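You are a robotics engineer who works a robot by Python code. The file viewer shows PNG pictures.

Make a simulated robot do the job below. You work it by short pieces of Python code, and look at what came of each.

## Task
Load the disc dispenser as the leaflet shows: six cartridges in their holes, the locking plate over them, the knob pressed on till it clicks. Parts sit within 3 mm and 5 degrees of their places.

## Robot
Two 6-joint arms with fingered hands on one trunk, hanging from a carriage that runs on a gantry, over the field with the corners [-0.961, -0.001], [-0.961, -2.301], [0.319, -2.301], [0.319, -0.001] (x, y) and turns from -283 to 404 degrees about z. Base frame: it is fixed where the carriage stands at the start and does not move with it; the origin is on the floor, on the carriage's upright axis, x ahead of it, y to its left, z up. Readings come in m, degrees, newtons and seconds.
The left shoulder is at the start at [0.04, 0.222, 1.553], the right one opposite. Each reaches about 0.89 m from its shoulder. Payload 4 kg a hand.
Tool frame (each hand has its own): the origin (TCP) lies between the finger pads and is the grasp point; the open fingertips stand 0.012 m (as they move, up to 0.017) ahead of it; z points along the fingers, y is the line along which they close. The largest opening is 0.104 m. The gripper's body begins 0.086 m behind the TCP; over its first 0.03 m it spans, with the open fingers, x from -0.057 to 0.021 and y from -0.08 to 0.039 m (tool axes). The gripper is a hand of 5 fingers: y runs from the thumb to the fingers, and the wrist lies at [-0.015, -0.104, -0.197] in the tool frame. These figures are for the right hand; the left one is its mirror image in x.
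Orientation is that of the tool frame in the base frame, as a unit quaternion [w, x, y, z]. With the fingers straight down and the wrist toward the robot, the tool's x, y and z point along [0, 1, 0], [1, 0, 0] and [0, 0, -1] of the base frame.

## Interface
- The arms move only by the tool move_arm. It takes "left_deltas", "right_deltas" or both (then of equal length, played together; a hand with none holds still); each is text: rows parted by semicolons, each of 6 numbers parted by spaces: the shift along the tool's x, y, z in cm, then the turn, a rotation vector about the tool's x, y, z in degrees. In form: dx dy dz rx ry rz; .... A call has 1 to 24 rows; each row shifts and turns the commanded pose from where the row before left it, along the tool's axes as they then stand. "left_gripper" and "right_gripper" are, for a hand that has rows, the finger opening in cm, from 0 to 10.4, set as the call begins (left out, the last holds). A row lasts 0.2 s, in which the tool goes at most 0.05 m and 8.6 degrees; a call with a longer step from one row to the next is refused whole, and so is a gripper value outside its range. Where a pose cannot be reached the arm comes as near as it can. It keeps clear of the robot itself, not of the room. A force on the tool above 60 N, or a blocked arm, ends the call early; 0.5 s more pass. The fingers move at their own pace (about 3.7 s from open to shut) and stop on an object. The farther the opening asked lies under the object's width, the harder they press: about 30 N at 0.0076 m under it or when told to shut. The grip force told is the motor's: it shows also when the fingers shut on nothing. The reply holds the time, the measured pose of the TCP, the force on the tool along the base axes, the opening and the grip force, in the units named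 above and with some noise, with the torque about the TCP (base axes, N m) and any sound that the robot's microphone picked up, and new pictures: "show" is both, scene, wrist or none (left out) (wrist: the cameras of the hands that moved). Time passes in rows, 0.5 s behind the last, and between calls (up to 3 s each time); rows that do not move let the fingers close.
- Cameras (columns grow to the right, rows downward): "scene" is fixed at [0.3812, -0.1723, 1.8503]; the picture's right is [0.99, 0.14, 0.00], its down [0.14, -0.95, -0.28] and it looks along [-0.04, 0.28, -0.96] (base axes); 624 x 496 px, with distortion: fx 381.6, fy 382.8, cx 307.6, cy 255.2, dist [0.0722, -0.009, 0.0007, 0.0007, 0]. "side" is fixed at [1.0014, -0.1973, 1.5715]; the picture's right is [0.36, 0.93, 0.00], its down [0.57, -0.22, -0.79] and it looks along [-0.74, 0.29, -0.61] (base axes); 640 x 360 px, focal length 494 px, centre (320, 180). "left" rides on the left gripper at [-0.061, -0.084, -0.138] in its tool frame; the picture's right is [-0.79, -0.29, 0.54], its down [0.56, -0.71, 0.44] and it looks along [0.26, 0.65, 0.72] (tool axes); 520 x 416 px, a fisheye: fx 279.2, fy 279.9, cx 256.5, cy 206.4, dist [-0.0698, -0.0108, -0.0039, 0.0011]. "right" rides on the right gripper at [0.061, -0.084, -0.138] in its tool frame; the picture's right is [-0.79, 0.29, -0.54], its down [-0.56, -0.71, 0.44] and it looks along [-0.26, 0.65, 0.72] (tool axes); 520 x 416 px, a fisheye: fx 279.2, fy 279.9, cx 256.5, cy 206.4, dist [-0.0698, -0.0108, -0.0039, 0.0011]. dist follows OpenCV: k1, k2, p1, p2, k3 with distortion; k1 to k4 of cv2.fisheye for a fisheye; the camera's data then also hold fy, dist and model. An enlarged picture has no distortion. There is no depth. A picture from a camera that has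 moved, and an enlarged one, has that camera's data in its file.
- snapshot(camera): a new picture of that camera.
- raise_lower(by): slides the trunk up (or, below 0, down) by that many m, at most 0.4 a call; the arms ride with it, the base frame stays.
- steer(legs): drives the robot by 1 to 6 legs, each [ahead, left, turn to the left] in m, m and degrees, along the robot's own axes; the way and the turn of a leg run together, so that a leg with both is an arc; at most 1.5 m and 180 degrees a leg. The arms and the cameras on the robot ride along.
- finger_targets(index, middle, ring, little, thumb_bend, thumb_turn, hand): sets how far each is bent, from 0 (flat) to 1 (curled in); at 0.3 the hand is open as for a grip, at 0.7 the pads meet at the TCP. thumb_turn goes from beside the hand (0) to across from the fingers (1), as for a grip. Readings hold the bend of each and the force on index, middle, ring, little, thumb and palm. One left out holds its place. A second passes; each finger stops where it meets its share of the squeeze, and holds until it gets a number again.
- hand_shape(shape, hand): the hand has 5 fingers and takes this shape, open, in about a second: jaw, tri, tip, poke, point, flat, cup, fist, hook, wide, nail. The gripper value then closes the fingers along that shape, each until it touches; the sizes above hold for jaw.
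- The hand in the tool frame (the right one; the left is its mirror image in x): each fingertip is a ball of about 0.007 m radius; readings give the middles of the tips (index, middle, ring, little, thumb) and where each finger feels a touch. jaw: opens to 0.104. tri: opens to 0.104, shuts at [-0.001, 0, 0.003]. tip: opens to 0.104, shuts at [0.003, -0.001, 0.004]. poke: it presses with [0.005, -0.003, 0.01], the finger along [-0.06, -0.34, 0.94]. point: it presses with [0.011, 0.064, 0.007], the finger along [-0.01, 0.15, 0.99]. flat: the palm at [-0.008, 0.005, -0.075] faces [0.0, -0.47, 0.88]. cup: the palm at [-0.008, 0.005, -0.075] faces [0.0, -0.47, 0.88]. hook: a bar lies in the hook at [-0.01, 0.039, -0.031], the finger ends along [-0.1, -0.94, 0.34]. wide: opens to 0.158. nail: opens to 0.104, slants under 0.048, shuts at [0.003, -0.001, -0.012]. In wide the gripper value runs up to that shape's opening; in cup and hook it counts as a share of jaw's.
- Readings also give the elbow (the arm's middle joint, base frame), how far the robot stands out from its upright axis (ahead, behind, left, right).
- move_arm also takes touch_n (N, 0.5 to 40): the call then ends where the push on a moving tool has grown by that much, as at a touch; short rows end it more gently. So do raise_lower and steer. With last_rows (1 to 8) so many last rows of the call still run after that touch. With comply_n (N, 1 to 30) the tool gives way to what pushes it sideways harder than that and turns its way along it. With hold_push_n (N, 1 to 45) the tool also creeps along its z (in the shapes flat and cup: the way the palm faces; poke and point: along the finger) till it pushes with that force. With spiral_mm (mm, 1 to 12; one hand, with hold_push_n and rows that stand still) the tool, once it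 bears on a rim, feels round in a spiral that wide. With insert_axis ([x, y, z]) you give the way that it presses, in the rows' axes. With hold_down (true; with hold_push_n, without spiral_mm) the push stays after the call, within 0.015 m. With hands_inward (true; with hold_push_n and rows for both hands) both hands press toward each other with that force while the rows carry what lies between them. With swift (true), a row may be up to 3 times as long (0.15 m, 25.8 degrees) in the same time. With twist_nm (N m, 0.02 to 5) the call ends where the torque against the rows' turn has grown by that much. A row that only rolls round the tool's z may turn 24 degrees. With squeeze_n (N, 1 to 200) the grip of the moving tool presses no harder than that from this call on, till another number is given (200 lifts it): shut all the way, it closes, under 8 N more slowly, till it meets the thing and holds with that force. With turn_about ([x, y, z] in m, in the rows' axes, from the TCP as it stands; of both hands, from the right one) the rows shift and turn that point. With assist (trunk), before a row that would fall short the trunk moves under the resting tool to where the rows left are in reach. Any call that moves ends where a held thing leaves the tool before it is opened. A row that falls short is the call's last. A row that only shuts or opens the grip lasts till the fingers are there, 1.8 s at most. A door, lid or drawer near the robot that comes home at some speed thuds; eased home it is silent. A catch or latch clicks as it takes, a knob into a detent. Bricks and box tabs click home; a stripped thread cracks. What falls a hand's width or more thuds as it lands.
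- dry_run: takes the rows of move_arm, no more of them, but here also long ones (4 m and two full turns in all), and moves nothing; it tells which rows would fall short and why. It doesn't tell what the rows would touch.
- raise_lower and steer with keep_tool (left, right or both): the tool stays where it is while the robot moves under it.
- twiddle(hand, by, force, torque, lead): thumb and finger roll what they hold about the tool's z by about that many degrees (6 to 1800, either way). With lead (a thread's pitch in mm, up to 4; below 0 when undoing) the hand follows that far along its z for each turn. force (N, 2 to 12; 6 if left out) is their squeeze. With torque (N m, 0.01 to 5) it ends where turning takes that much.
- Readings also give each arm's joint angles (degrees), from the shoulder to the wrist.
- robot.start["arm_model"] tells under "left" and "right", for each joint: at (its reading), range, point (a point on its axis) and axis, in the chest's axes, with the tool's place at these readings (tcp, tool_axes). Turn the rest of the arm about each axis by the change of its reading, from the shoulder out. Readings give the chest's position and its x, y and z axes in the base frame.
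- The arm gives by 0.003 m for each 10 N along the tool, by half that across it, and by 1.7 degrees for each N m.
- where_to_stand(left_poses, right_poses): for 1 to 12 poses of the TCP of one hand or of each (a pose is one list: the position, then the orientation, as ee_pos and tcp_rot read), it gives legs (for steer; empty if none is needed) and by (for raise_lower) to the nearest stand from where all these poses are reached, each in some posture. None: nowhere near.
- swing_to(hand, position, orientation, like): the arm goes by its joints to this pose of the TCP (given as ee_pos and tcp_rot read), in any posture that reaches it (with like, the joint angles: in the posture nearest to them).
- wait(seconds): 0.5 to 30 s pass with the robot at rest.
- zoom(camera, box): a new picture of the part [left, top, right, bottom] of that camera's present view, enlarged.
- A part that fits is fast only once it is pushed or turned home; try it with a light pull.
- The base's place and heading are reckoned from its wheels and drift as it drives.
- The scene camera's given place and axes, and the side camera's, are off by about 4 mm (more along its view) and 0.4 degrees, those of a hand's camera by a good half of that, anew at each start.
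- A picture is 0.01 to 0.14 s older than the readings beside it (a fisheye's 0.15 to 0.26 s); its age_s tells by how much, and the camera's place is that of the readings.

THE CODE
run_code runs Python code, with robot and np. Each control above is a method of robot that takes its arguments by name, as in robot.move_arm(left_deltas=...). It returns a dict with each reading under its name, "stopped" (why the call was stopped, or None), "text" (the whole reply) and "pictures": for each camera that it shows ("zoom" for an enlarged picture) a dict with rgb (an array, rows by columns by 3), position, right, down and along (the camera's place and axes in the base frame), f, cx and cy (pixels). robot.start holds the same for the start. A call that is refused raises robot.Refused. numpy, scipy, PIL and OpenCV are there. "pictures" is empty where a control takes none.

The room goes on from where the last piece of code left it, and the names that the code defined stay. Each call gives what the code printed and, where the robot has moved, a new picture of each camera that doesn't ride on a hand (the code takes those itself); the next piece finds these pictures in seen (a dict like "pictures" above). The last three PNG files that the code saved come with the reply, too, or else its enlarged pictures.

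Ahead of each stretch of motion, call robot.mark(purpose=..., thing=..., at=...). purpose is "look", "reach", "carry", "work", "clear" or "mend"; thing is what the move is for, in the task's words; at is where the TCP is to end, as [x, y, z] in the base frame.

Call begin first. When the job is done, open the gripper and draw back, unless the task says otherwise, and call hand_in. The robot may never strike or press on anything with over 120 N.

Request:
begin()

```text
The code runs in /workdir/runs/start0.
time_s: 0.0
left_ee_pos: [0.5387, 0.3126, 1.2025]
left_tcp_rot: [0.0, 0.707, 0.707, 0.0]
left_force: [-0.6, -0.7, 0.5]
left_torque: [-0.02, 0.03, 0.0]
left_width: 0.1035
left_grip_force: 0.1
left_shape: jaw
left_bend: [0.3, 0.3, 0.3, 0.3, 0.3, 0.98]
left_finger forces: [0.0, 0.0, 0.1, 0.0, 0.0, 0.0]
left_fingertips: [[-0.0108, 0.058, 0.0034], [0.0107, 0.0596, 0.0042], [0.0306, 0.0596, -0.0004], [0.055, 0.0552, -0.0179], [-0.0005, -0.0584, 0.0018]]
left_joint angles: [16.7, 9.4, 0.0, 110.5, 8.8, -90.0, 3.2]
left_elbow: [0.1693, 0.2787, 1.2338]
right_ee_pos: [0.6091, -0.1306, 0.9812]
right_tcp_rot: [0.001, 0.708, 0.706, 0.0]
right_force: [0.6, 0.1, 0.2]
right_torque: [-0.01, -0.01, -0.01]
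right_width: 0.1038
right_grip_force: 0.0
right_shape: jaw
right_bend: [0.3, 0.3, 0.3, 0.3, 0.3, 0.98]
right_finger forces: [0.0, 0.1, 0.1, 0.0, 0.0, 0.0]
right_fingertips: [[0.0108, 0.0582, 0.0032], [-0.0102, 0.0591, 0.0039], [-0.0309, 0.0592, -0.0003], [-0.0553, 0.0549, -0.018], [-0.0002, -0.059, 0.0012]]
right_joint angles: [23.6, -14.7, 0.0, 53.9, -21.7, -42.1, 12.9]
right_elbow: [0.2, -0.1343, 1.261]
trunk travel left (down, up): [-0.726, 0.074]
robot x, y, heading: [0.0015, -0.0014, 0.0]
stands out: [0.685, 0.094, 0.376, 0.291]
chest position: [-0.0001, -0.002, 1.5527]
chest axes: [[1.0, 0.0, 0.0], [0.0, 1.0, 0.0], [0.0, 0.0, 1.0]]
at 0 s; pictures: scene, side
```

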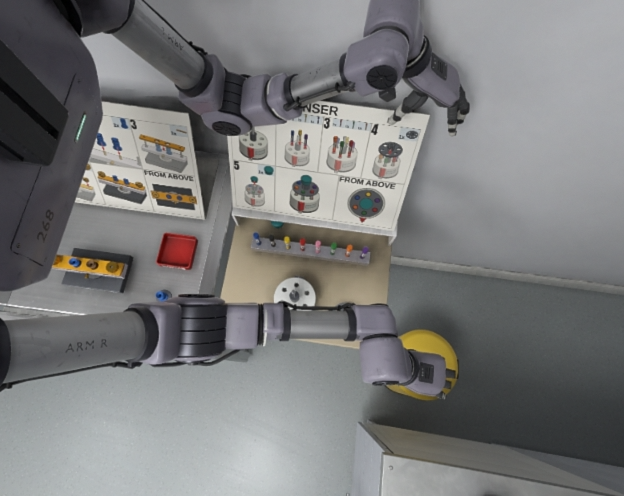

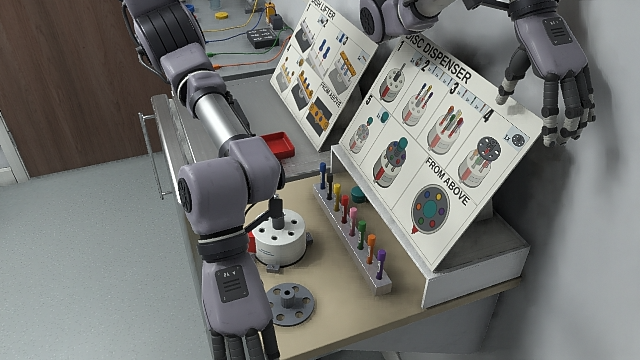

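```python
from PIL import Image
import cv2, json
def save(p,name):
    Image.fromarray(np.asarray(p['rgb']).astype(np.uint8)).save(name)
print(robot.start.keys())
print(robot.start['arm_model'])
for k,v in robot.start['pictures'].items():
    print(k,{a:b for a,b in v.items() if a!='rgb'})
r=robot.zoom(camera='scene',box=[220,90,440,250]); save(r['pictures']['zoom'],'z1.png'); print(r['text']); print({a:b for a,b in r['pictures']['zoom'].items() if a!='rgb'}, r['pictures']['zoom']['rgb'].shape)
r=robot.zoom(camera='side',box=[330,20,560,280]); save(r['pictures']['zoom'],'z2.png')
r=robot.zoom(camera='side',box=[230,150,430,340]); save(r['pictures']['zoom'],'z3.png')
```

```text
dict_keys(['stopped', 'text', 'time_s', 'left_ee_pos', 'left_tcp_rot', 'left_force', 'left_torque', 'left_width', 'left_grip_force', 'left_shape', 'left_bend', 'left_finger forces', 'left_fingertips', 'left_joint angles', 'left_elbow', 'right_ee_pos', 'right_tcp_rot', 'right_force', 'right_torque', 'right_width', 'right_grip_force', 'right_shape', 'right_bend', 'right_finger forces', 'right_fingertips', 'right_joint angles', 'right_elbow', 'trunk travel left (down, up)', 'robot x, y, heading', 'stands out', 'chest position', 'chest axes', 'pictures', 'arm_model'])
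{'left': {'at': [16.73, 9.41, 0.0, 110.53, 8.82, -90.03, 3.25], 'range': [[-66.0, 170.0], [-23.0, 147.0], [0.0, 0.0], [2.0, 144.0], [-164.0, 164.0], [-115.0, 115.0], [-172.0, 172.0]], 'point': [[0.04, 0.1524, 0.0], [0.04, 0.223, 0.0], [0.0693, 0.2399, -0.0975], [0.1667, 0.2793, -0.3164], [0.2637, 0.2782, -0.2807], [0.434, 0.3287, -0.1523], [0.4671, 0.3287, -0.1962]], 'axis': [[0.0, -1.0, 0.0], [0.9577, 0.0, 0.2879], [0.0, 0.0, 0.0], [0.0471, -0.9865, -0.1566], [-0.7972, 0.0574, -0.601], [-0.0457, -0.9984, -0.0347], [-0.6016, -0.0002, 0.7988]], 'slides': [False, False, False, False, False, False, False], 'tcp': [0.5384, 0.3137, -0.3496], 'tool_axes': [[0.0005, 1.0, 0.0006], [1.0, -0.0005, -0.0003], [-0.0003, 0.0006, -1.0]]}, 'right': {'at': [23.64, -14.75, 0.0, 53.86, -21.67, -42.14, 12.93], 'range': [[-66.0, 170.0], [-23.0, 147.0], [0.0, 0.0], [2.0, 144.0], [-164.0, 164.0], [-115.0, 115.0], [-172.0, 172.0]], 'point': [[0.04, -0.1523, 0.0], [0.04, -0.223, 0.0], [0.08, -0.1967, -0.0914], [0.2012, -0.1354, -0.2927], [0.29, -0.1143, -0.3411], [0.5046, -0.1438, -0.3744], [0.5377, -0.1438, -0.4184]], 'axis': [[0.0, -1.0, 0.0], [-0.9161, 0.0, -0.401], [0.0, 0.0, 0.0], [0.1021, -0.9671, -0.2332], [0.9685, 0.1501, -0.1986], [0.1787, -0.9746, 0.1347], [0.6019, 0.0, -0.7986]], 'slides': [False, False, False, False, False, False, False], 'tcp': [0.6091, -0.1288, -0.5717], 'tool_axes': [[0.0, 1.0, 0.0], [1.0, 0.0, 0.0001], [0.0001, 0.0, -1.0]]}}
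scene {'position': array([ 0.3812, -0.1723,  1.8503]), 'right': array([0.99  , 0.1412, 0.    ]), 'down': array([ 0.1353, -0.9489, -0.285 ]), 'along': array([-0.0402,  0.2822, -0.9585]), 'f': 381.6, 'cx': 307.6, 'cy': 255.2, 'fy': 382.8, 'dist': array([ 0.0722, -0.009 ,  0.0007,  0.0007,  0.    ]), 'model': 'radial', 'age_s': 0.086}
right {'position': array([ 0.5243, -0.0706,  1.1191]), 'right': array([ 0.2882, -0.7888,  0.5429]), 'down': array([-0.7054, -0.5583, -0.4367]), 'along': array([ 0.6476, -0.2571, -0.7174]), 'f': 279.2, 'cx': 256.5, 'cy': 206.4, 'fy': 279.9, 'dist': array([-0.0698, -0.0108, -0.0039,  0.0011]), 'model': 'fisheye', 'age_s': 0.227}
left {'position': array([0.4533, 0.2515, 1.3404]), 'right': array([-0.2886, -0.7887, -0.5428]), 'down': array([-0.7073,  0.5578, -0.4344]), 'along': array([ 0.6453,  0.2586, -0.7187]), 'f': 279.2, 'cx': 256.5, 'cy': 206.4, 'fy': 279.9, 'dist': array([-0.0698, -0.0108, -0.0039,  0.0011]), 'model': 'fisheye', 'age_s': 0.217}
side {'position': array([ 1.0014, -0.1973,  1.5715]), 'right': array([0.3613, 0.9325, 0.    ]), 'down': array([ 0.5718, -0.2215, -0.7899]), 'along': array([-0.7366,  0.2854, -0.6132]), 'f': 494.5, 'cx': 320.0, 'cy': 180.0, 'age_s': 0.045}
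2.86 times; it has an f, cx and cy of its own
{'position': array([ 0.3812, -0.1723,  1.8503]), 'right': array([0.99  , 0.1412, 0.    ]), 'down': array([ 0.1353, -0.9489, -0.285 ]), 'along': array([-0.0402,  0.2822, -0.9585]), 'f': 1089.8, 'cx': 249.2, 'cy': 488.0, 'age_s': 0.086} (497, 624, 3)
at 0 s; pictures: z1.png, z2.png, z3.png
```

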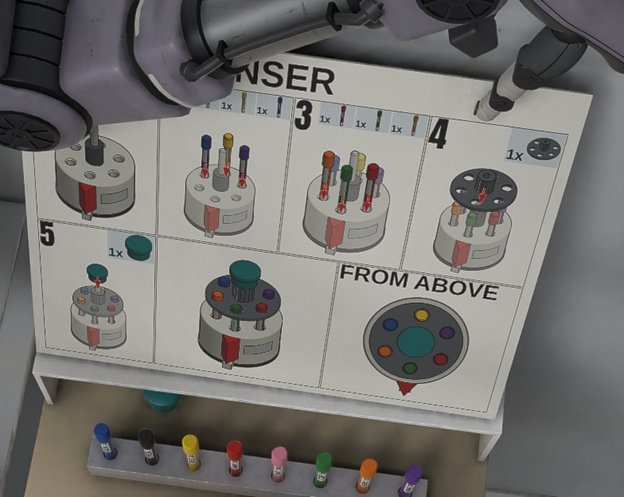

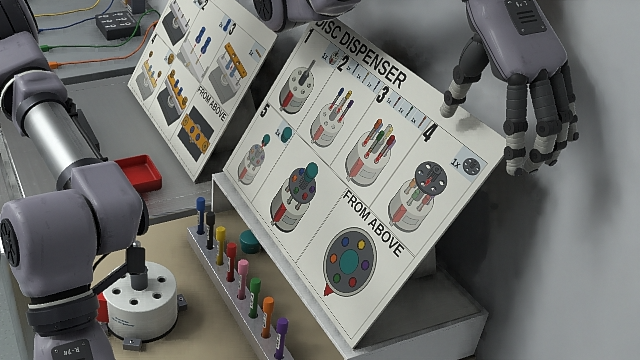

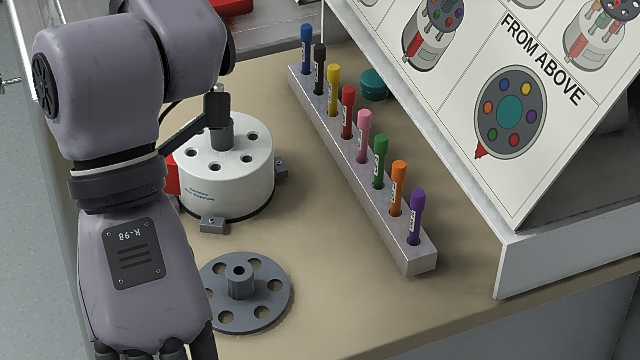

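```python
r=robot.zoom(camera='scene',box=[270,105,375,190]); save(r['pictures']['zoom'],'z1.png')
r=robot.zoom(camera='scene',box=[320,160,420,235]); save(r['pictures']['zoom'],'z2.png')
r=robot.zoom(camera='side',box=[380,35,490,125]); save(r['pictures']['zoom'],'z3.png')
```

```text
at 0 s; pictures: z1.png, z2.png, z3.png
```

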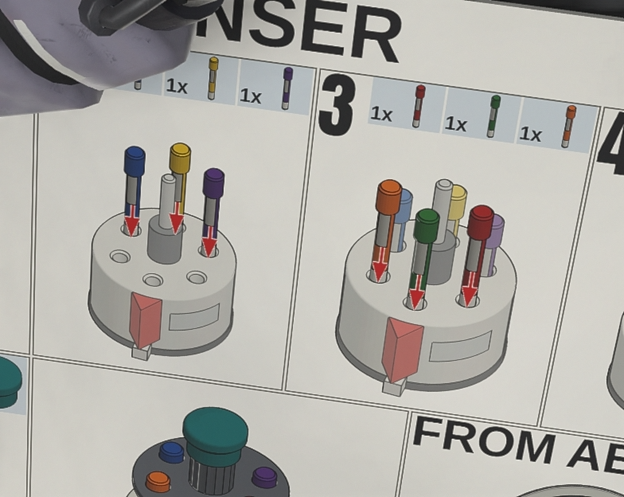

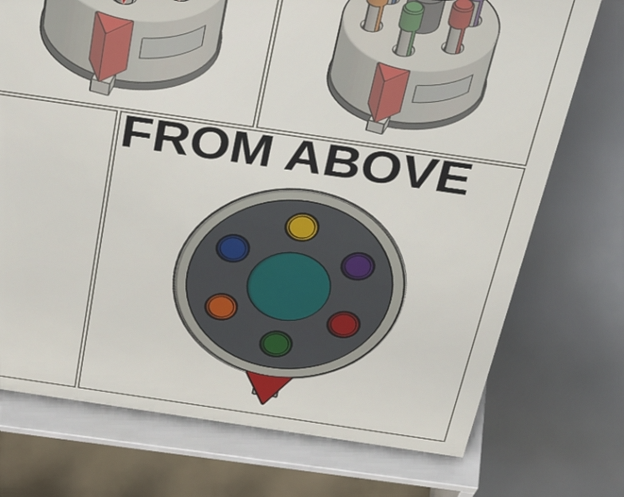

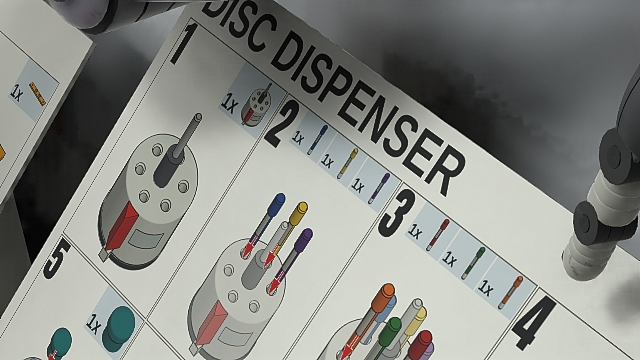

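```python
r=robot.snapshot(camera='left'); save(r['pictures']['left'],'z1.png')
r=robot.snapshot(camera='right'); save(r['pictures']['right'],'z2.png')
r=robot.zoom(camera='scene',box=[235,210,385,330]); save(r['pictures']['zoom'],'z3.png')
```

```text
at 0 s; pictures: z1.png, z2.png, z3.png
```

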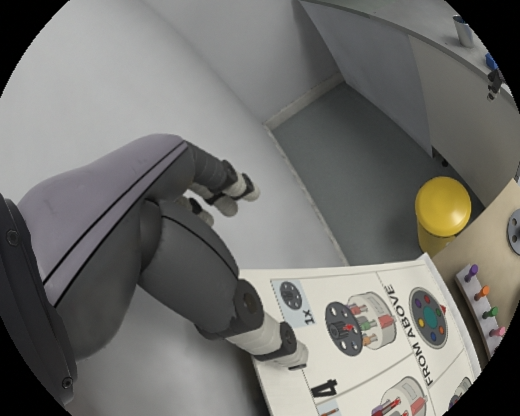

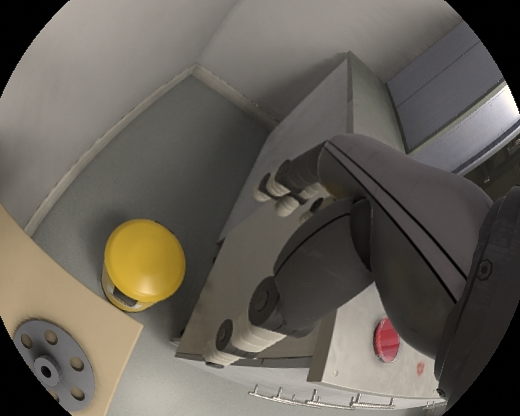

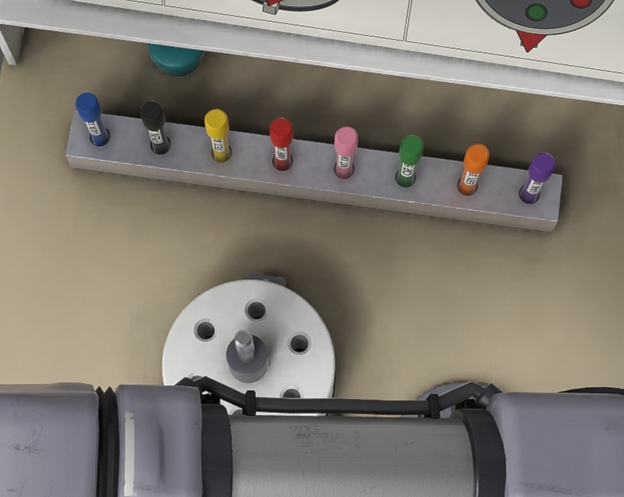

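```python
Z={}
def zoom(cam,box,name,scale=1):
    r=robot.zoom(camera=cam,box=box); p=r['pictures']['zoom']; Z[name]=p
    im=Image.fromarray(np.asarray(p['rgb']).astype(np.uint8))
    if scale!=1: im=im.resize((int(im.width*scale),int(im.height*scale)),Image.LANCZOS)
    im.save(name+'.png'); return p
zoom('side',[300,150,406,220],'sa',2)
zoom('side',[225,190,345,280],'sb',2)
zoom('side',[325,225,431,305],'sc',2)
for k in Z: print(k,Z[k]['rgb'].shape,Z[k]['f'],Z[k]['cx'],Z[k]['cy'])
```

```text
sa (360, 640, 3) 2543.4 150.3 154.3
sb (360, 640, 3) 1978.2 460.0 -40.0
sc (360, 640, 3) 2225.5 59.0 -202.5
at 0 s; pictures: sa.png, sb.png, sc.png
```

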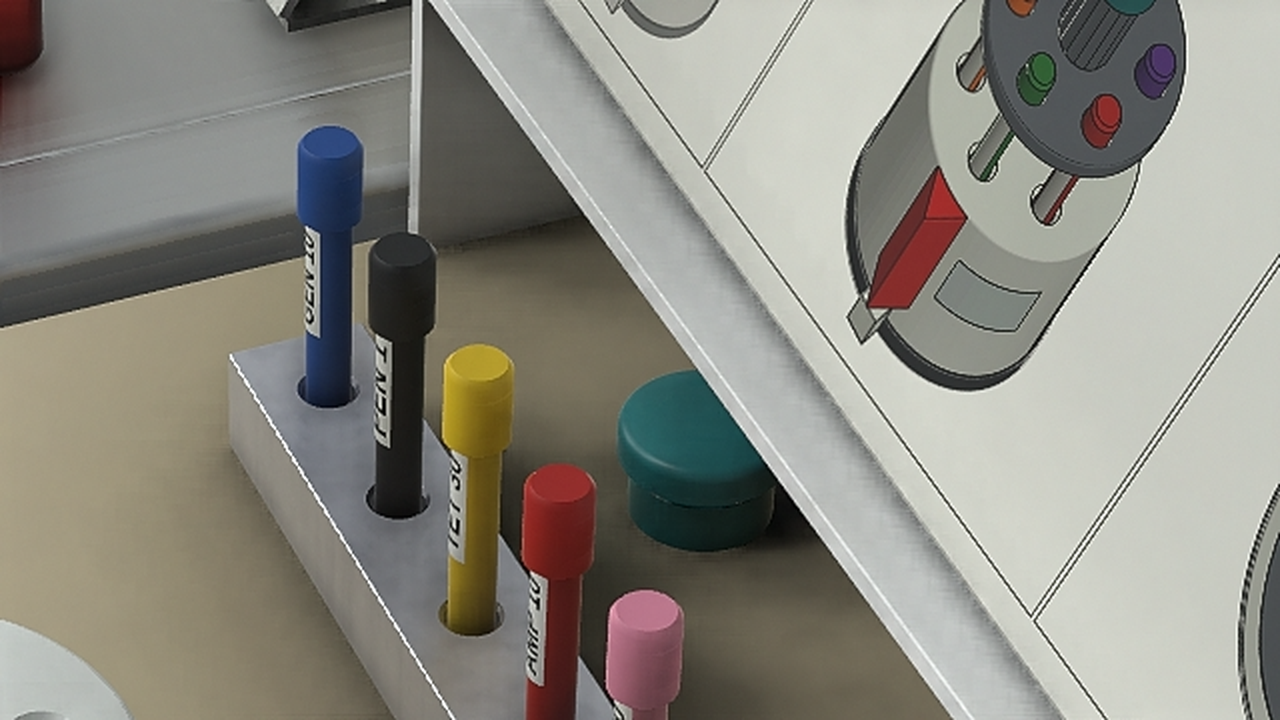

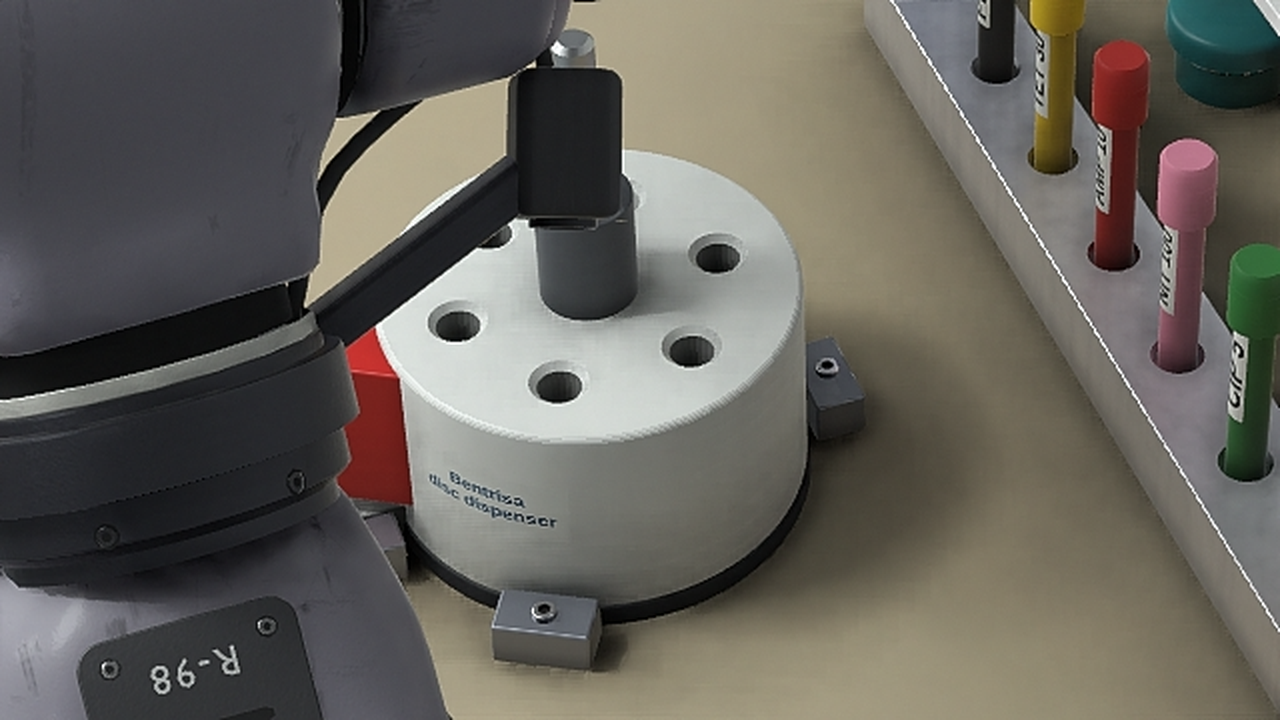

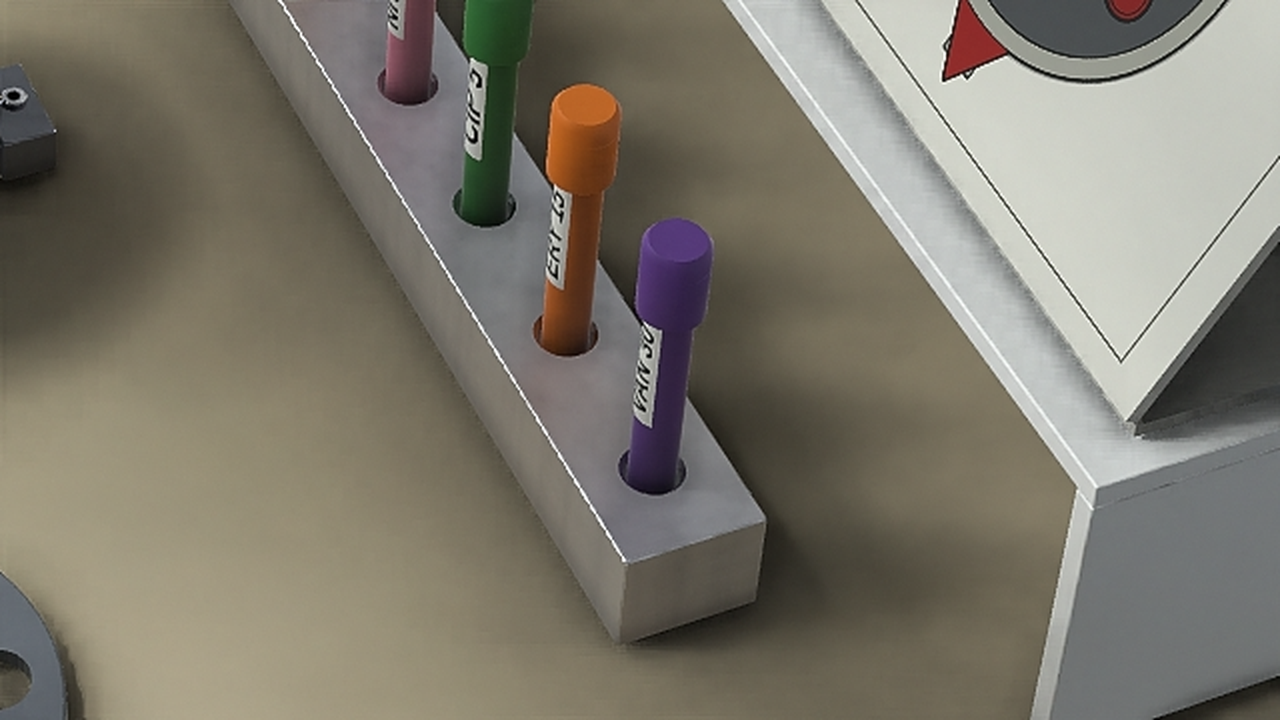

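```python
zoom('scene',[225,195,329,277],'ca',2)
zoom('scene',[295,205,399,287],'cb',2)
zoom('scene',[250,255,354,337],'cc',2)
for k in Z: print(k,Z[k]['rgb'].shape,Z[k]['f'],Z[k]['cx'],Z[k]['cy'])
```

```text
sa (360, 640, 3) 2543.4 150.3 154.3
sb (360, 640, 3) 1978.2 460.0 -40.0
sc (360, 640, 3) 2225.5 59.0 -202.5
ca (497, 624, 3) 2296.0 495.4 363.3
cb (497, 624, 3) 2299.5 75.8 303.5
cc (497, 624, 3) 2292.4 345.6 4.9
at 0 s; pictures: ca.png, cb.png, cc.png
```

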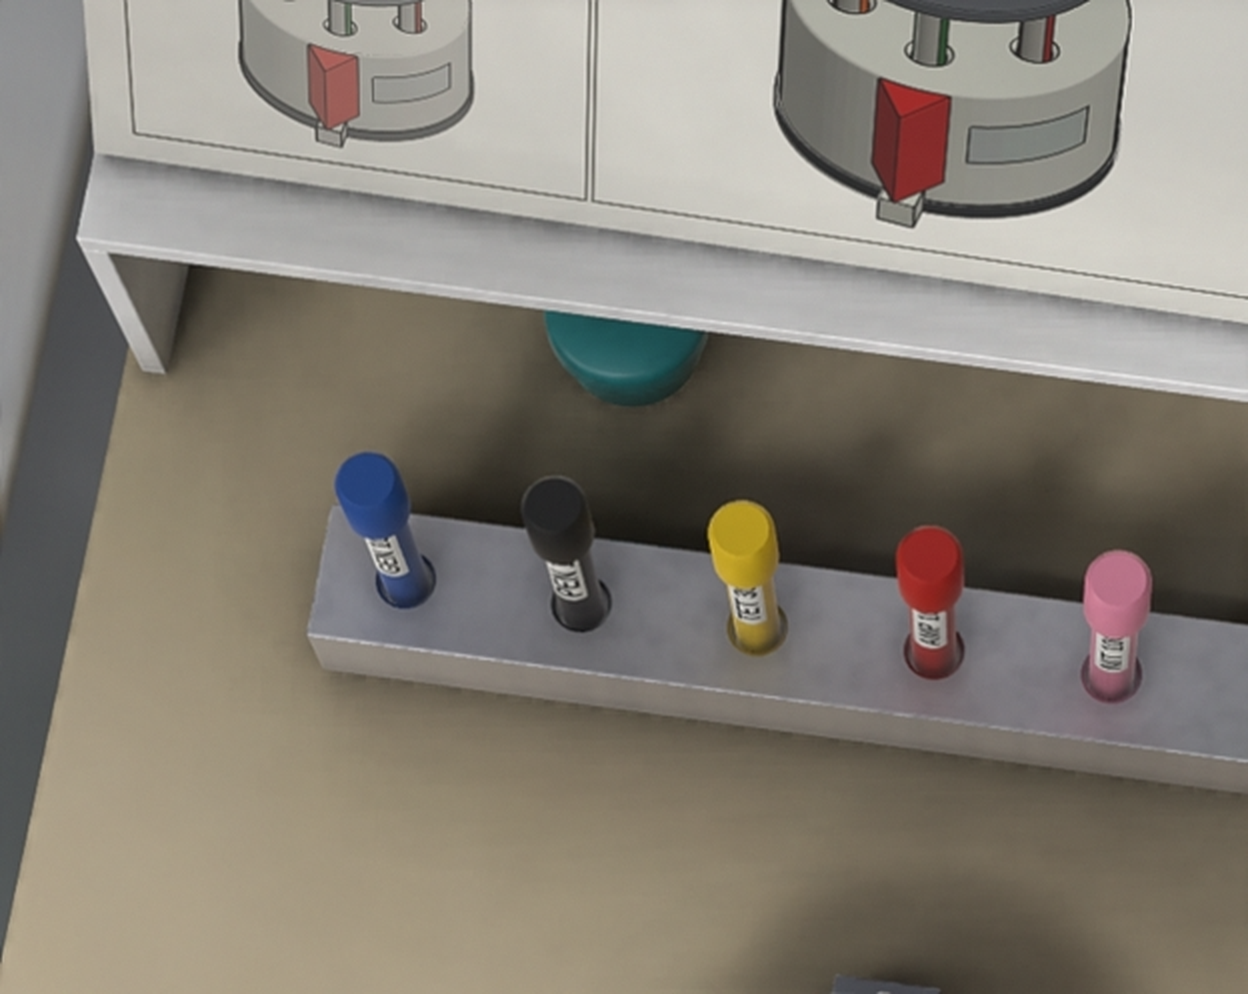

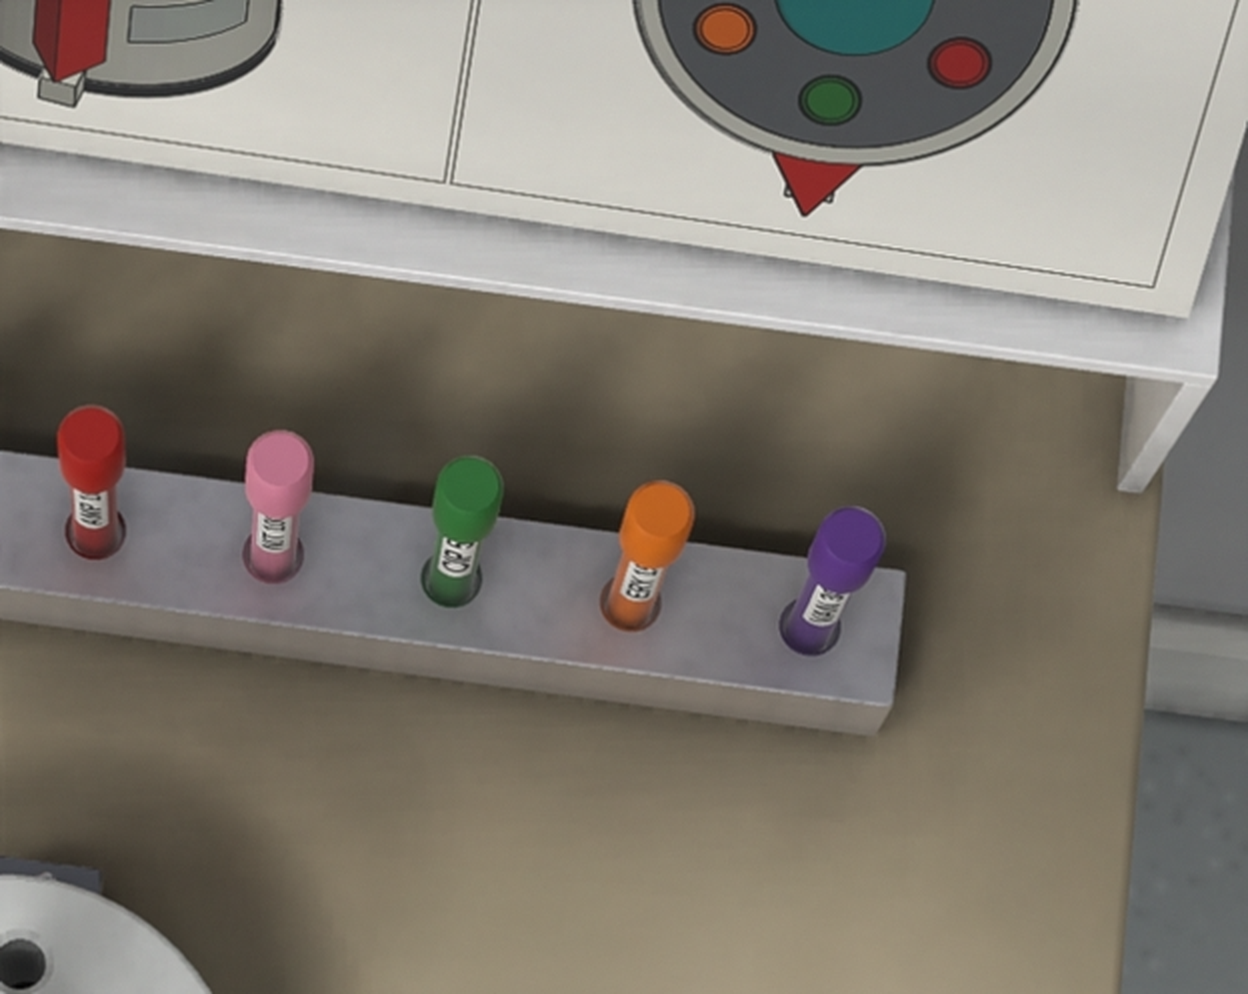

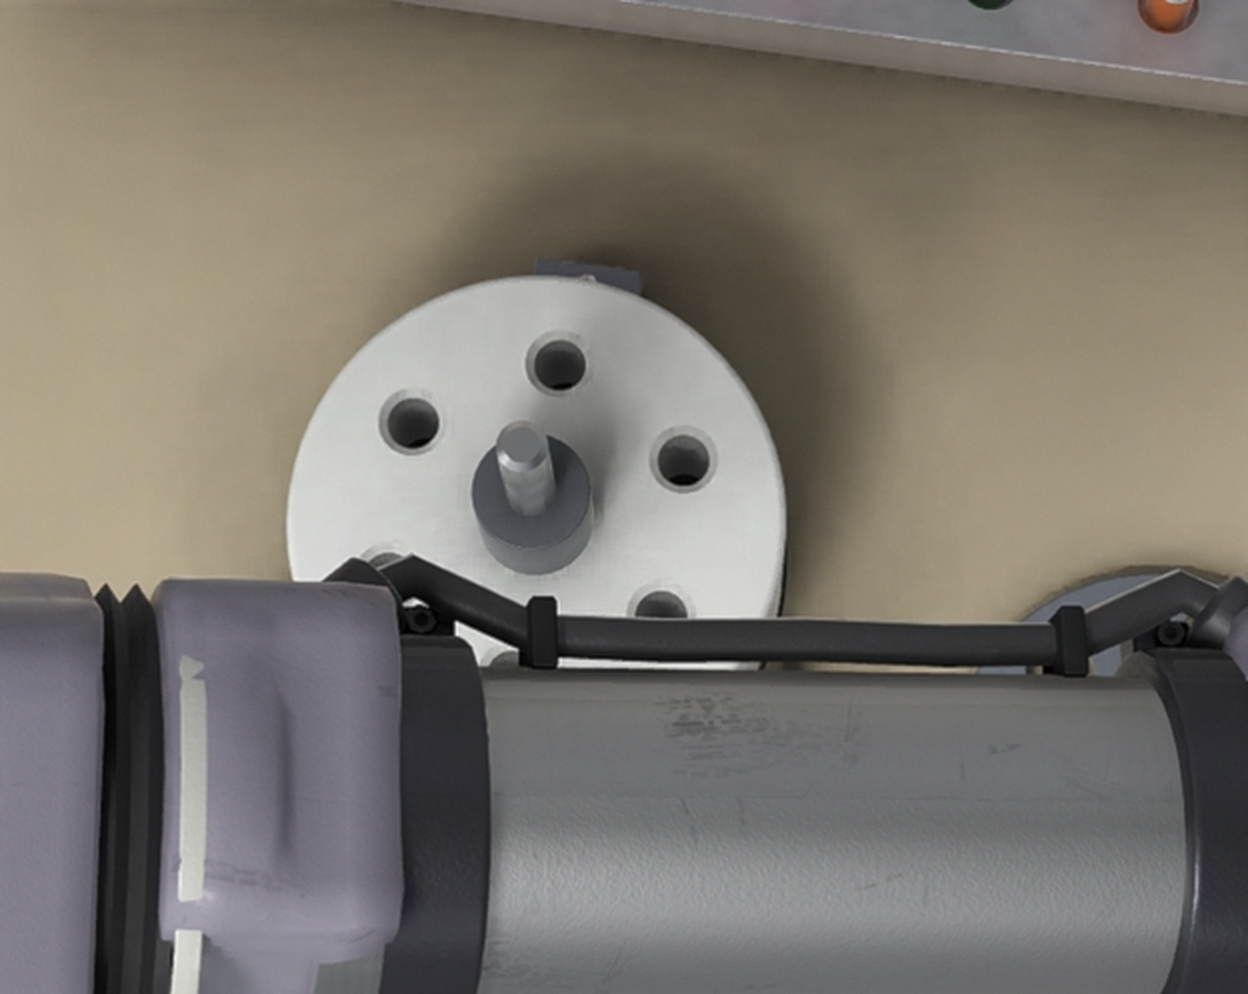

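```python
from scipy.spatial.transform import Rotation as Rot
np.set_printoptions(precision=4,suppress=True,linewidth=160)
def ray(p,u,v):
    f=p['f']; fy=p.get('fy',f)
    if 'dist' in p and p.get('model')=='fisheye':
        K=np.array([[f,0,p['cx']],[0,fy,p['cy']],[0,0,1.]])
        xd=(u-p['cx'])/f; yd=(v-p['cy'])/fy; td=np.hypot(xd,yd); th=td; k=p['dist']
        for _ in range(30):
            g=th*(1+k[0]*th**2+k[1]*th**4+k[2]*th**6+k[3]*th**8)-td
            dg=1+3*k[0]*th**2+5*k[1]*th**4+7*k[2]*th**6+9*k[3]*th**8
            th-=g/dg
        d=np.array([np.sin(th)*xd/max(td,1e-9),np.sin(th)*yd/max(td,1e-9),np.cos(th)])
    elif 'dist' in p:
        K=np.array([[f,0,p['cx']],[0,fy,p['cy']],[0,0,1.]])
        x=cv2.undistortPoints(np.array([[[u,v]]],float),K,np.array(p['dist']))[0,0]; d=np.array([x[0],x[1],1])
    else: d=np.array([(u-p['cx'])/f,(v-p['cy'])/fy,1])
    D=d[0]*np.array(p['right'])+d[1]*np.array(p['down'])+d[2]*np.array(p['along'])
    return np.array(p['position'],float),D/np.linalg.norm(D)
def proj(p,X):
    X=np.atleast_2d(X)-np.array(p['position'])
    c=np.stack([X@np.array(p['right']),X@np.array(p['down']),X@np.array(p['along'])],1)
    f=p['f']; fy=p.get('fy',f)
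    if p.get('model')=='fisheye':
        r=np.hypot(c[:,0],c[:,1]); th=np.arctan2(r,c[:,2]); k=p['dist']
        td=th*(1+k[0]*th**2+k[1]*th**4+k[2]*th**6+k[3]*th**8)
        x=c[:,0]/r*td; y=c[:,1]/r*td
    else:
        x=c[:,0]/c[:,2]; y=c[:,1]/c[:,2]
        if 'dist' in p:
            k1,k2,p1,p2,k3=p['dist']; r2=x*x+y*y; s=1+k1*r2+k2*r2**2+k3*r2**3
            x,y=x*s+2*p1*x*y+p2*(r2+2*x*x), y*s+p1*(r2+2*y*y)+2*p2*x*y
    return np.stack([x*f+p['cx'],y*fy+p['cy']],1)
def tri(rays):
    A=np.zeros((3,3));b=np.zeros(3)
    for o,d in rays:
        M=np.eye(3)-np.outer(d,d);A+=M;b+=M@o
    X=np.linalg.solve(A,b)
    return X,[round(float(np.linalg.norm((np.eye(3)-np.outer(d,d))@(X-o)))*1000,1) for o,d in rays]
def R2(n,u,v,s=2): return ray(Z[n],u/s,v/s)
def onz(r,z): o,d=r; return o+d*(z-o[2])/d[2]
pts={
'blue':[('sa',331,144),('ca',367,480)],
'black':[('sa',403,251),('ca',553,505)],
'yellow':[('sa',479,364),('ca',741,529)],
'red':[('sa',560,483),('ca',930,554)],
'pink':[('sa',646,611),('ca',1118,579)],
'green':[('sb',1259,262),('cb',470,485)],
'orange':[('sc',586,105),('cb',661,510)],
'purple':[('sc',677,241),('cb',852,535)],
'blue_h':[('sa',328,389),('ca',405,581)],
'yellow_h':[('sa',471,616),('ca',757,627)],
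'purple_h':[('sc',652,471),('cb',810,626)],
'rack_fl':[('sa',231,356),('ca',309,634)],
'rack_fr':[('sc',626,562),('cb',892,703)],
'rack_br':[('sc',766,518),('cb',906,572)],
'rack_fr_bot':[('sc',622,643),('cb',875,735)],
'shelf_fr':[('sc',1096,489),('cb',1217,371)],
'h_yellow':[('sb',716,253),('cc',559,363)],
'h_purple':[('sb',691,347),('cc',683,459)],
'spindle':[('sb',573,41),('cc',521,444)],
}
P={}
for k,v in pts.items():
    X,e=tri([R2(*a) for a in v]);P[k]=X;print(k,X,e)
```

```text
blue [0.2076 0.1217 0.9528] [4.6, 4.6]
black [0.2466 0.1219 0.9524] [4.6, 4.6]
yellow [0.2858 0.1221 0.9523] [4.6, 4.6]
red [0.3252 0.1223 0.9525] [4.6, 4.6]
pink [0.3643 0.1226 0.9519] [4.5, 4.5]
green [0.4038 0.1226 0.9516] [4.6, 4.6]
orange [0.4432 0.123  0.9516] [4.4, 4.4]
purple [0.4825 0.1233 0.9511] [4.5, 4.5]
blue_h [0.2076 0.1213 0.8877] [4.6, 4.6]
yellow_h [0.286  0.1219 0.8868] [4.7, 4.7]
purple_h [0.4829 0.1231 0.8857] [4.5, 4.5]
rack_fl [0.1888 0.1062 0.8872] [4.8, 4.8]
rack_fr [0.5023 0.1079 0.886 ] [4.7, 4.7]
rack_br [0.5024 0.1383 0.8862] [4.3, 4.3]
rack_fr_bot [0.5025 0.1081 0.8612] [4.0, 4.0]
shelf_fr [0.556  0.174  0.9381] [4.9, 4.9]
h_yellow [0.3255 0.0167 0.9223] [5.0, 5.0]
h_purple [0.3537 0.0007 0.9217] [4.8, 4.8]
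spindle [ 0.3253 -0.0153  0.998 ] [4.7, 4.7]
at 0 s; pictures: none, as the robot has not moved
```

```python
import time
zoom('left',[440,250,520,350],'la',2)
zoom('right',[0,300,150,416],'ra',2)
zoom('side',[240,270,346,335],'sd',2)
for k in ['la','ra','sd']: print(k,{a:b for a,b in Z[k].items() if a!='rgb'},Z[k]['rgb'].shape)
```

```text
la {'position': array([0.4533, 0.2515, 1.3404]), 'right': array([-0.2886, -0.7887, -0.5428]), 'down': array([-0.7073,  0.5578, -0.4344]), 'along': array([ 0.6453,  0.2586, -0.7187]), 'f': 266.7, 'cx': -52.2, 'cy': -52.2, 'age_s': 0.217} (520, 520, 3)
ra {'position': array([ 0.5243, -0.0706,  1.1191]), 'right': array([ 0.2882, -0.7888,  0.5429]), 'down': array([-0.7054, -0.5583, -0.4367]), 'along': array([ 0.6476, -0.2571, -0.7174]), 'f': 293.9, 'cx': 630.1, 'cy': -110.5, 'age_s': 0.227} (520, 520, 3)
sd {'position': array([ 1.0014, -0.1973,  1.5715]), 'right': array([0.3613, 0.9325, 0.    ]), 'down': array([ 0.5718, -0.2215, -0.7899]), 'along': array([-0.7366,  0.2854, -0.6132]), 'f': 2739.0, 'cx': 469.5, 'cy': -498.5, 'age_s': 0.045} (360, 640, 3)
at 0 s; pictures: la.png, ra.png, sd.png
```

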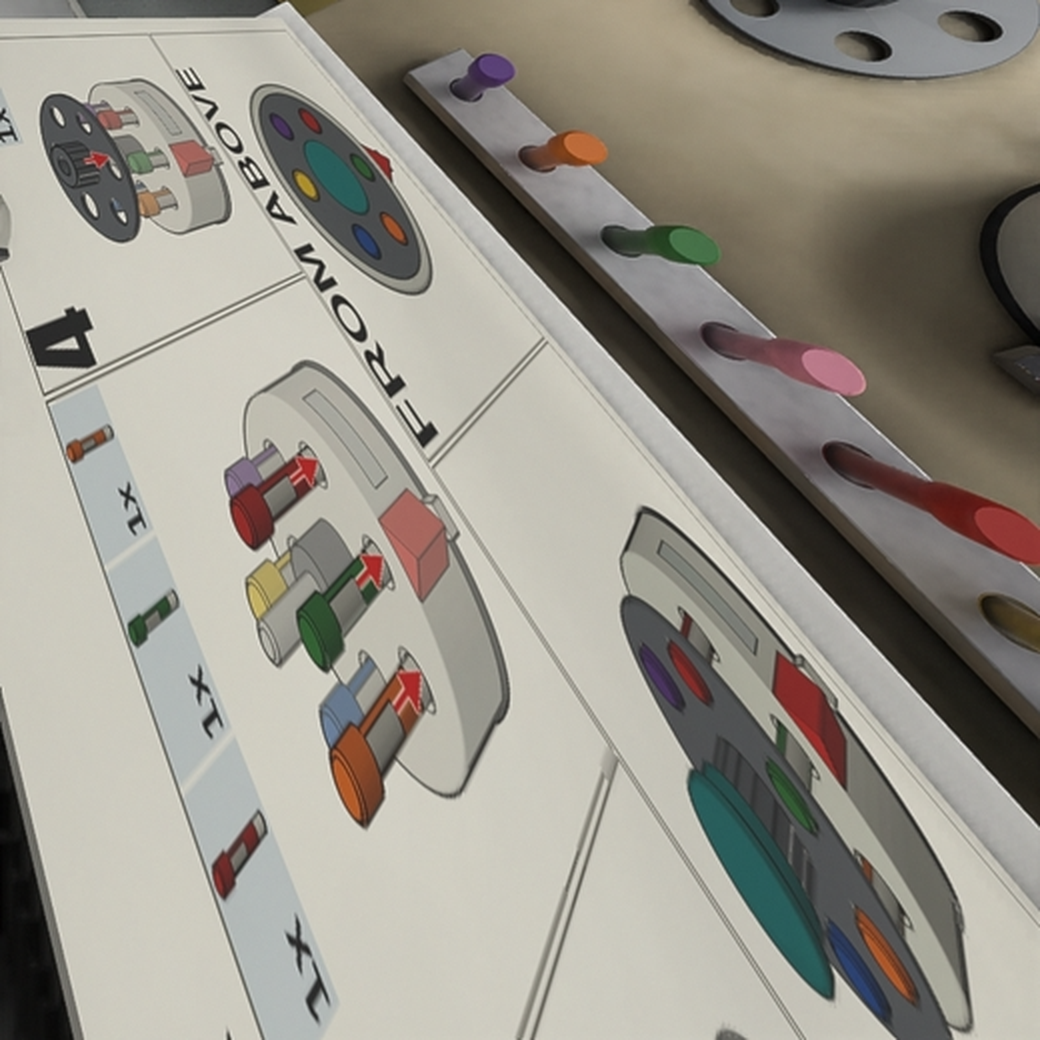

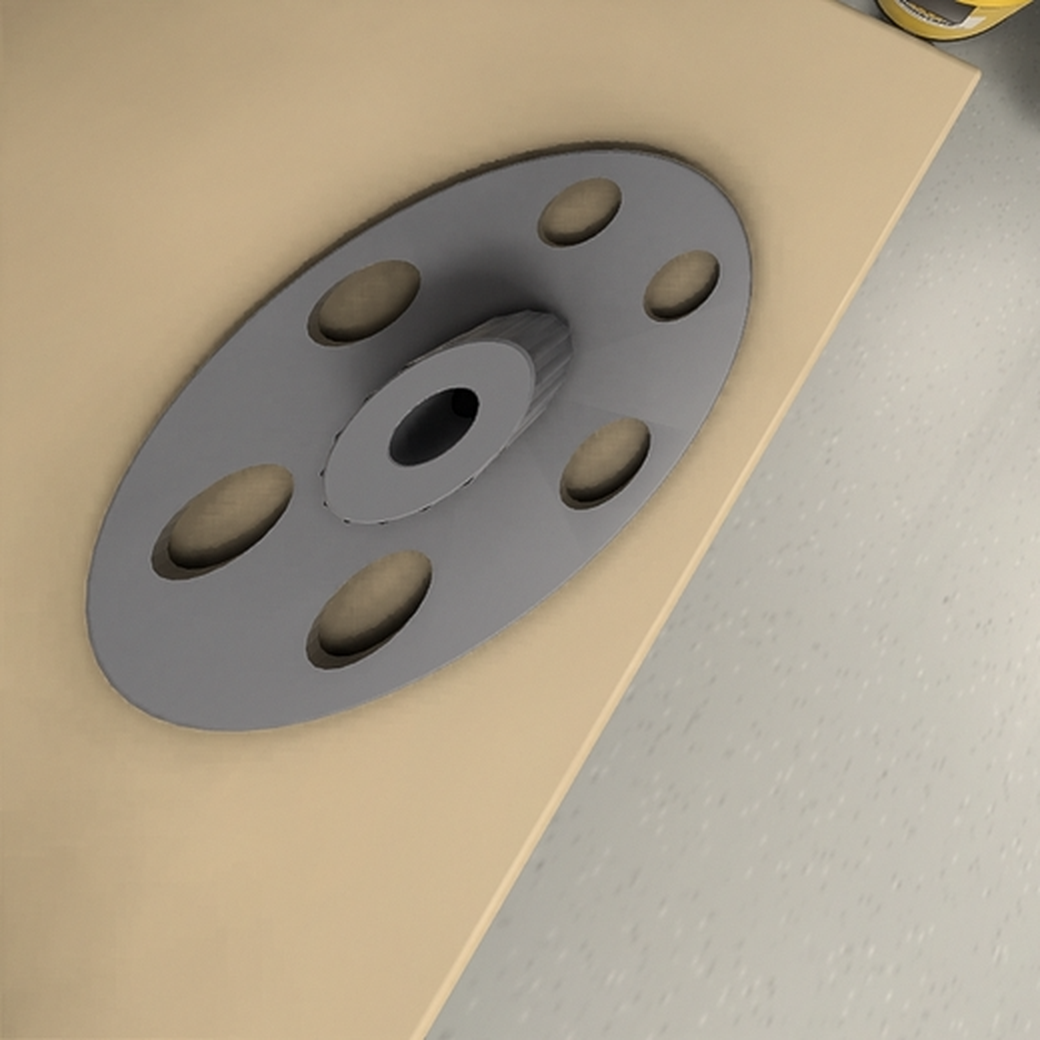

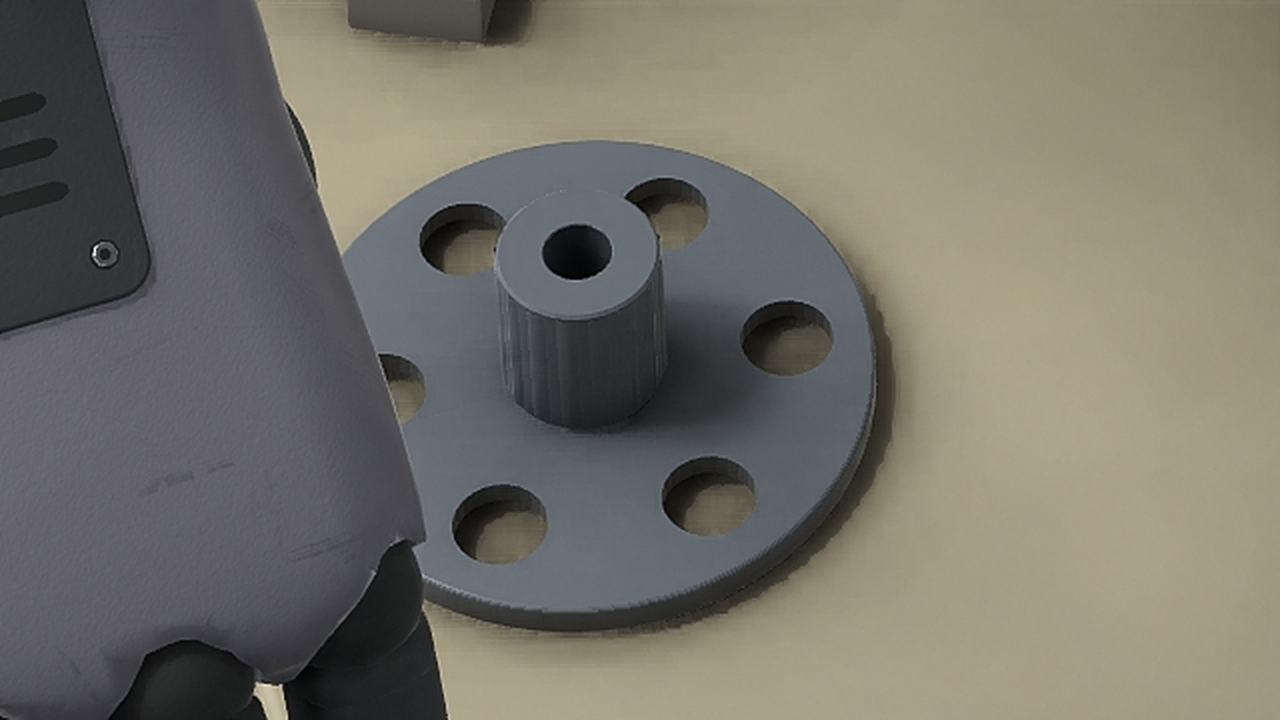

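```python
from scipy.optimize import least_squares
pts['purple'].append(('la',495,70)); pts['orange'].append(('la',585,148)); pts['green'].append(('la',694,246)); pts['pink'].append(('la',834,371)); pts['red'].append(('la',1014,536))
pts['rack_br'].append(('la',409,71)); pts['rack_fr'].append(('la',462,49)); pts['shelf_fr'].append(('la',288,2))
pts['hub']=[('sd',577,252),('ra',433,426)]
pts['p0']=[('sd',787,338),('ra',365,302),('la',862,46)]
pts['p1']=[('sd',709,496),('ra',580,211)]
pts['p2']=[('sd',500,524),('ra',682,285)]
pts['p4']=[('sd',465,239),('ra',371,607)]
pts['p5']=[('sd',665,214),('ra',225,519),('la',969,26)]
camof={'s':'side','c':'scene','l':'left','r':'right'}
cams=['scene','side','left','right']
def adj(p,c):
    q=dict(p); Rm=np.array([p['right'],p['down'],p['along']]).T
    q['position']=np.array(p['position'])+Rm@c[:3]
    Rn=Rm@Rot.from_rotvec(c[3:]).as_matrix()
    q['right'],q['down'],q['along']=Rn.T
    return q
names=list(pts)
X0=np.array([tri([R2(*a) for a in pts[k]])[0] for k in names])
sig={'scene':[.003,.003,.006]+[np.radians(.3)]*3,'side':[.003,.003,.006]+[np.radians(.3)]*3,'left':[.002]*3+[np.radians(.2)]*3,'right':[.002]*3+[np.radians(.2)]*3}
def res(x):
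    C={c:x[6*i:6*i+6] for i,c in enumerate(cams)}; X=x[24:].reshape(-1,3); out=[]
    for k,Xk in zip(names,X):
        for n,u,v in pts[k]:
            out+=list((proj(adj(Z[n],C[camof[n[0]]]),Xk)[0]-np.array([u,v])/2)/0.7)
    for c in cams: out+=list(C[c]/sig[c])
    D=dict(zip(names,X))
    for grp in (['blue','black','yellow','red','pink','green','orange','purple'],['blue_h','yellow_h','purple_h','rack_fl','rack_fr','rack_br'],['p0','p1','p2','p4','p5']):
        z=np.array([D[g][2] for g in grp]); out+=list((z-z.mean())/0.0002)
    return np.array(out)
s=least_squares(res,np.r_[np.zeros(24),X0.ravel()],x_scale=1e-3)
C={c:s.x[6*i:6*i+6] for i,c in enumerate(cams)}
for c in cams: print(c,C[c][:3]*1000,np.degrees(C[c][3:]))
P=dict(zip(names,s.x[24:].reshape(-1,3)))
for k in P: print(k,P[k])
print(np.sqrt(np.mean(s.fun**2)))
def RA(n,u,v,s=2): return ray(adj(Z[n],C[camof[n[0]]]),u/s,v/s)
print('knob',tri([RA('sa',698,420),RA('ca',627,312)]))
print('shelf_fl',onz(RA('ca',78,236),P['shelf_fr'][2]))
S0=robot.start['pictures']
print('leaf tr',tri([ray(adj(S0['scene'],C['scene']),429.5,115),ray(adj(S0['side'],C['side']),545,120)]))
print('leaf br',tri([RA('sc',1130,421),RA('cb',1188,317)]))
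zoom('side',[470,0,640,160],'se',2)
zoom('scene',[340,0,490,145],'cd',2)
zoom('right',[180,110,470,380],'rb',2)
```

```text
scene [ 12.2868 -12.1118 -10.6991] [-0.3948 -0.3769  1.7252]
side [  4.9692 -22.3846 -28.5192] [-1.5965  1.0461  2.6569]
left [12.0768 -1.1858 -0.59  ] [-0.2132 -3.6336  0.1183]
right [-4.6094  1.588   5.1076] [-0.0855  0.3484  0.1484]
blue [0.2088 0.144  0.9356]
black [0.2492 0.1428 0.9357]
yellow [0.2898 0.1416 0.9357]
red [0.3317 0.1398 0.936 ]
pink [0.3714 0.139  0.9359]
green [0.4117 0.1379 0.9357]
orange [0.452  0.1371 0.9356]
purple [0.4925 0.1362 0.9354]
blue_h [0.2067 0.1435 0.8644]
yellow_h [0.2882 0.1411 0.8644]
purple_h [0.4923 0.1351 0.8643]
rack_fl [0.1867 0.1284 0.8644]
rack_fr [0.5119 0.1197 0.8642]
rack_br [0.5132 0.1511 0.8641]
rack_fr_bot [0.5117 0.1186 0.8382]
shelf_fr [0.5697 0.1872 0.9173]
h_yellow [0.3275 0.0296 0.9099]
h_purple [0.356  0.012  0.9103]
spindle [ 0.3279 -0.0028  0.9929]
hub [ 0.4621 -0.0404  0.8767]
p0 [ 0.4675 -0.0083  0.8454]
p1 [ 0.4939 -0.031   0.8461]
p2 [ 0.4858 -0.0643  0.8463]
p4 [ 0.4295 -0.0507  0.8464]
p5 [ 0.4377 -0.0182  0.8471]
4.190342624762485
knob (array([0.2482, 0.2156, 0.8613]), [0.1, 0.1])
shelf_fl [0.1323 0.1992 0.9173]
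leaf tr (array([0.5698, 0.347 , 1.1988]), [4.4, 4.4])
leaf br (array([0.5625, 0.1972, 0.9244]), [1.0, 1.0])
at 0 s; pictures: se.png, cd.png, rb.png
```

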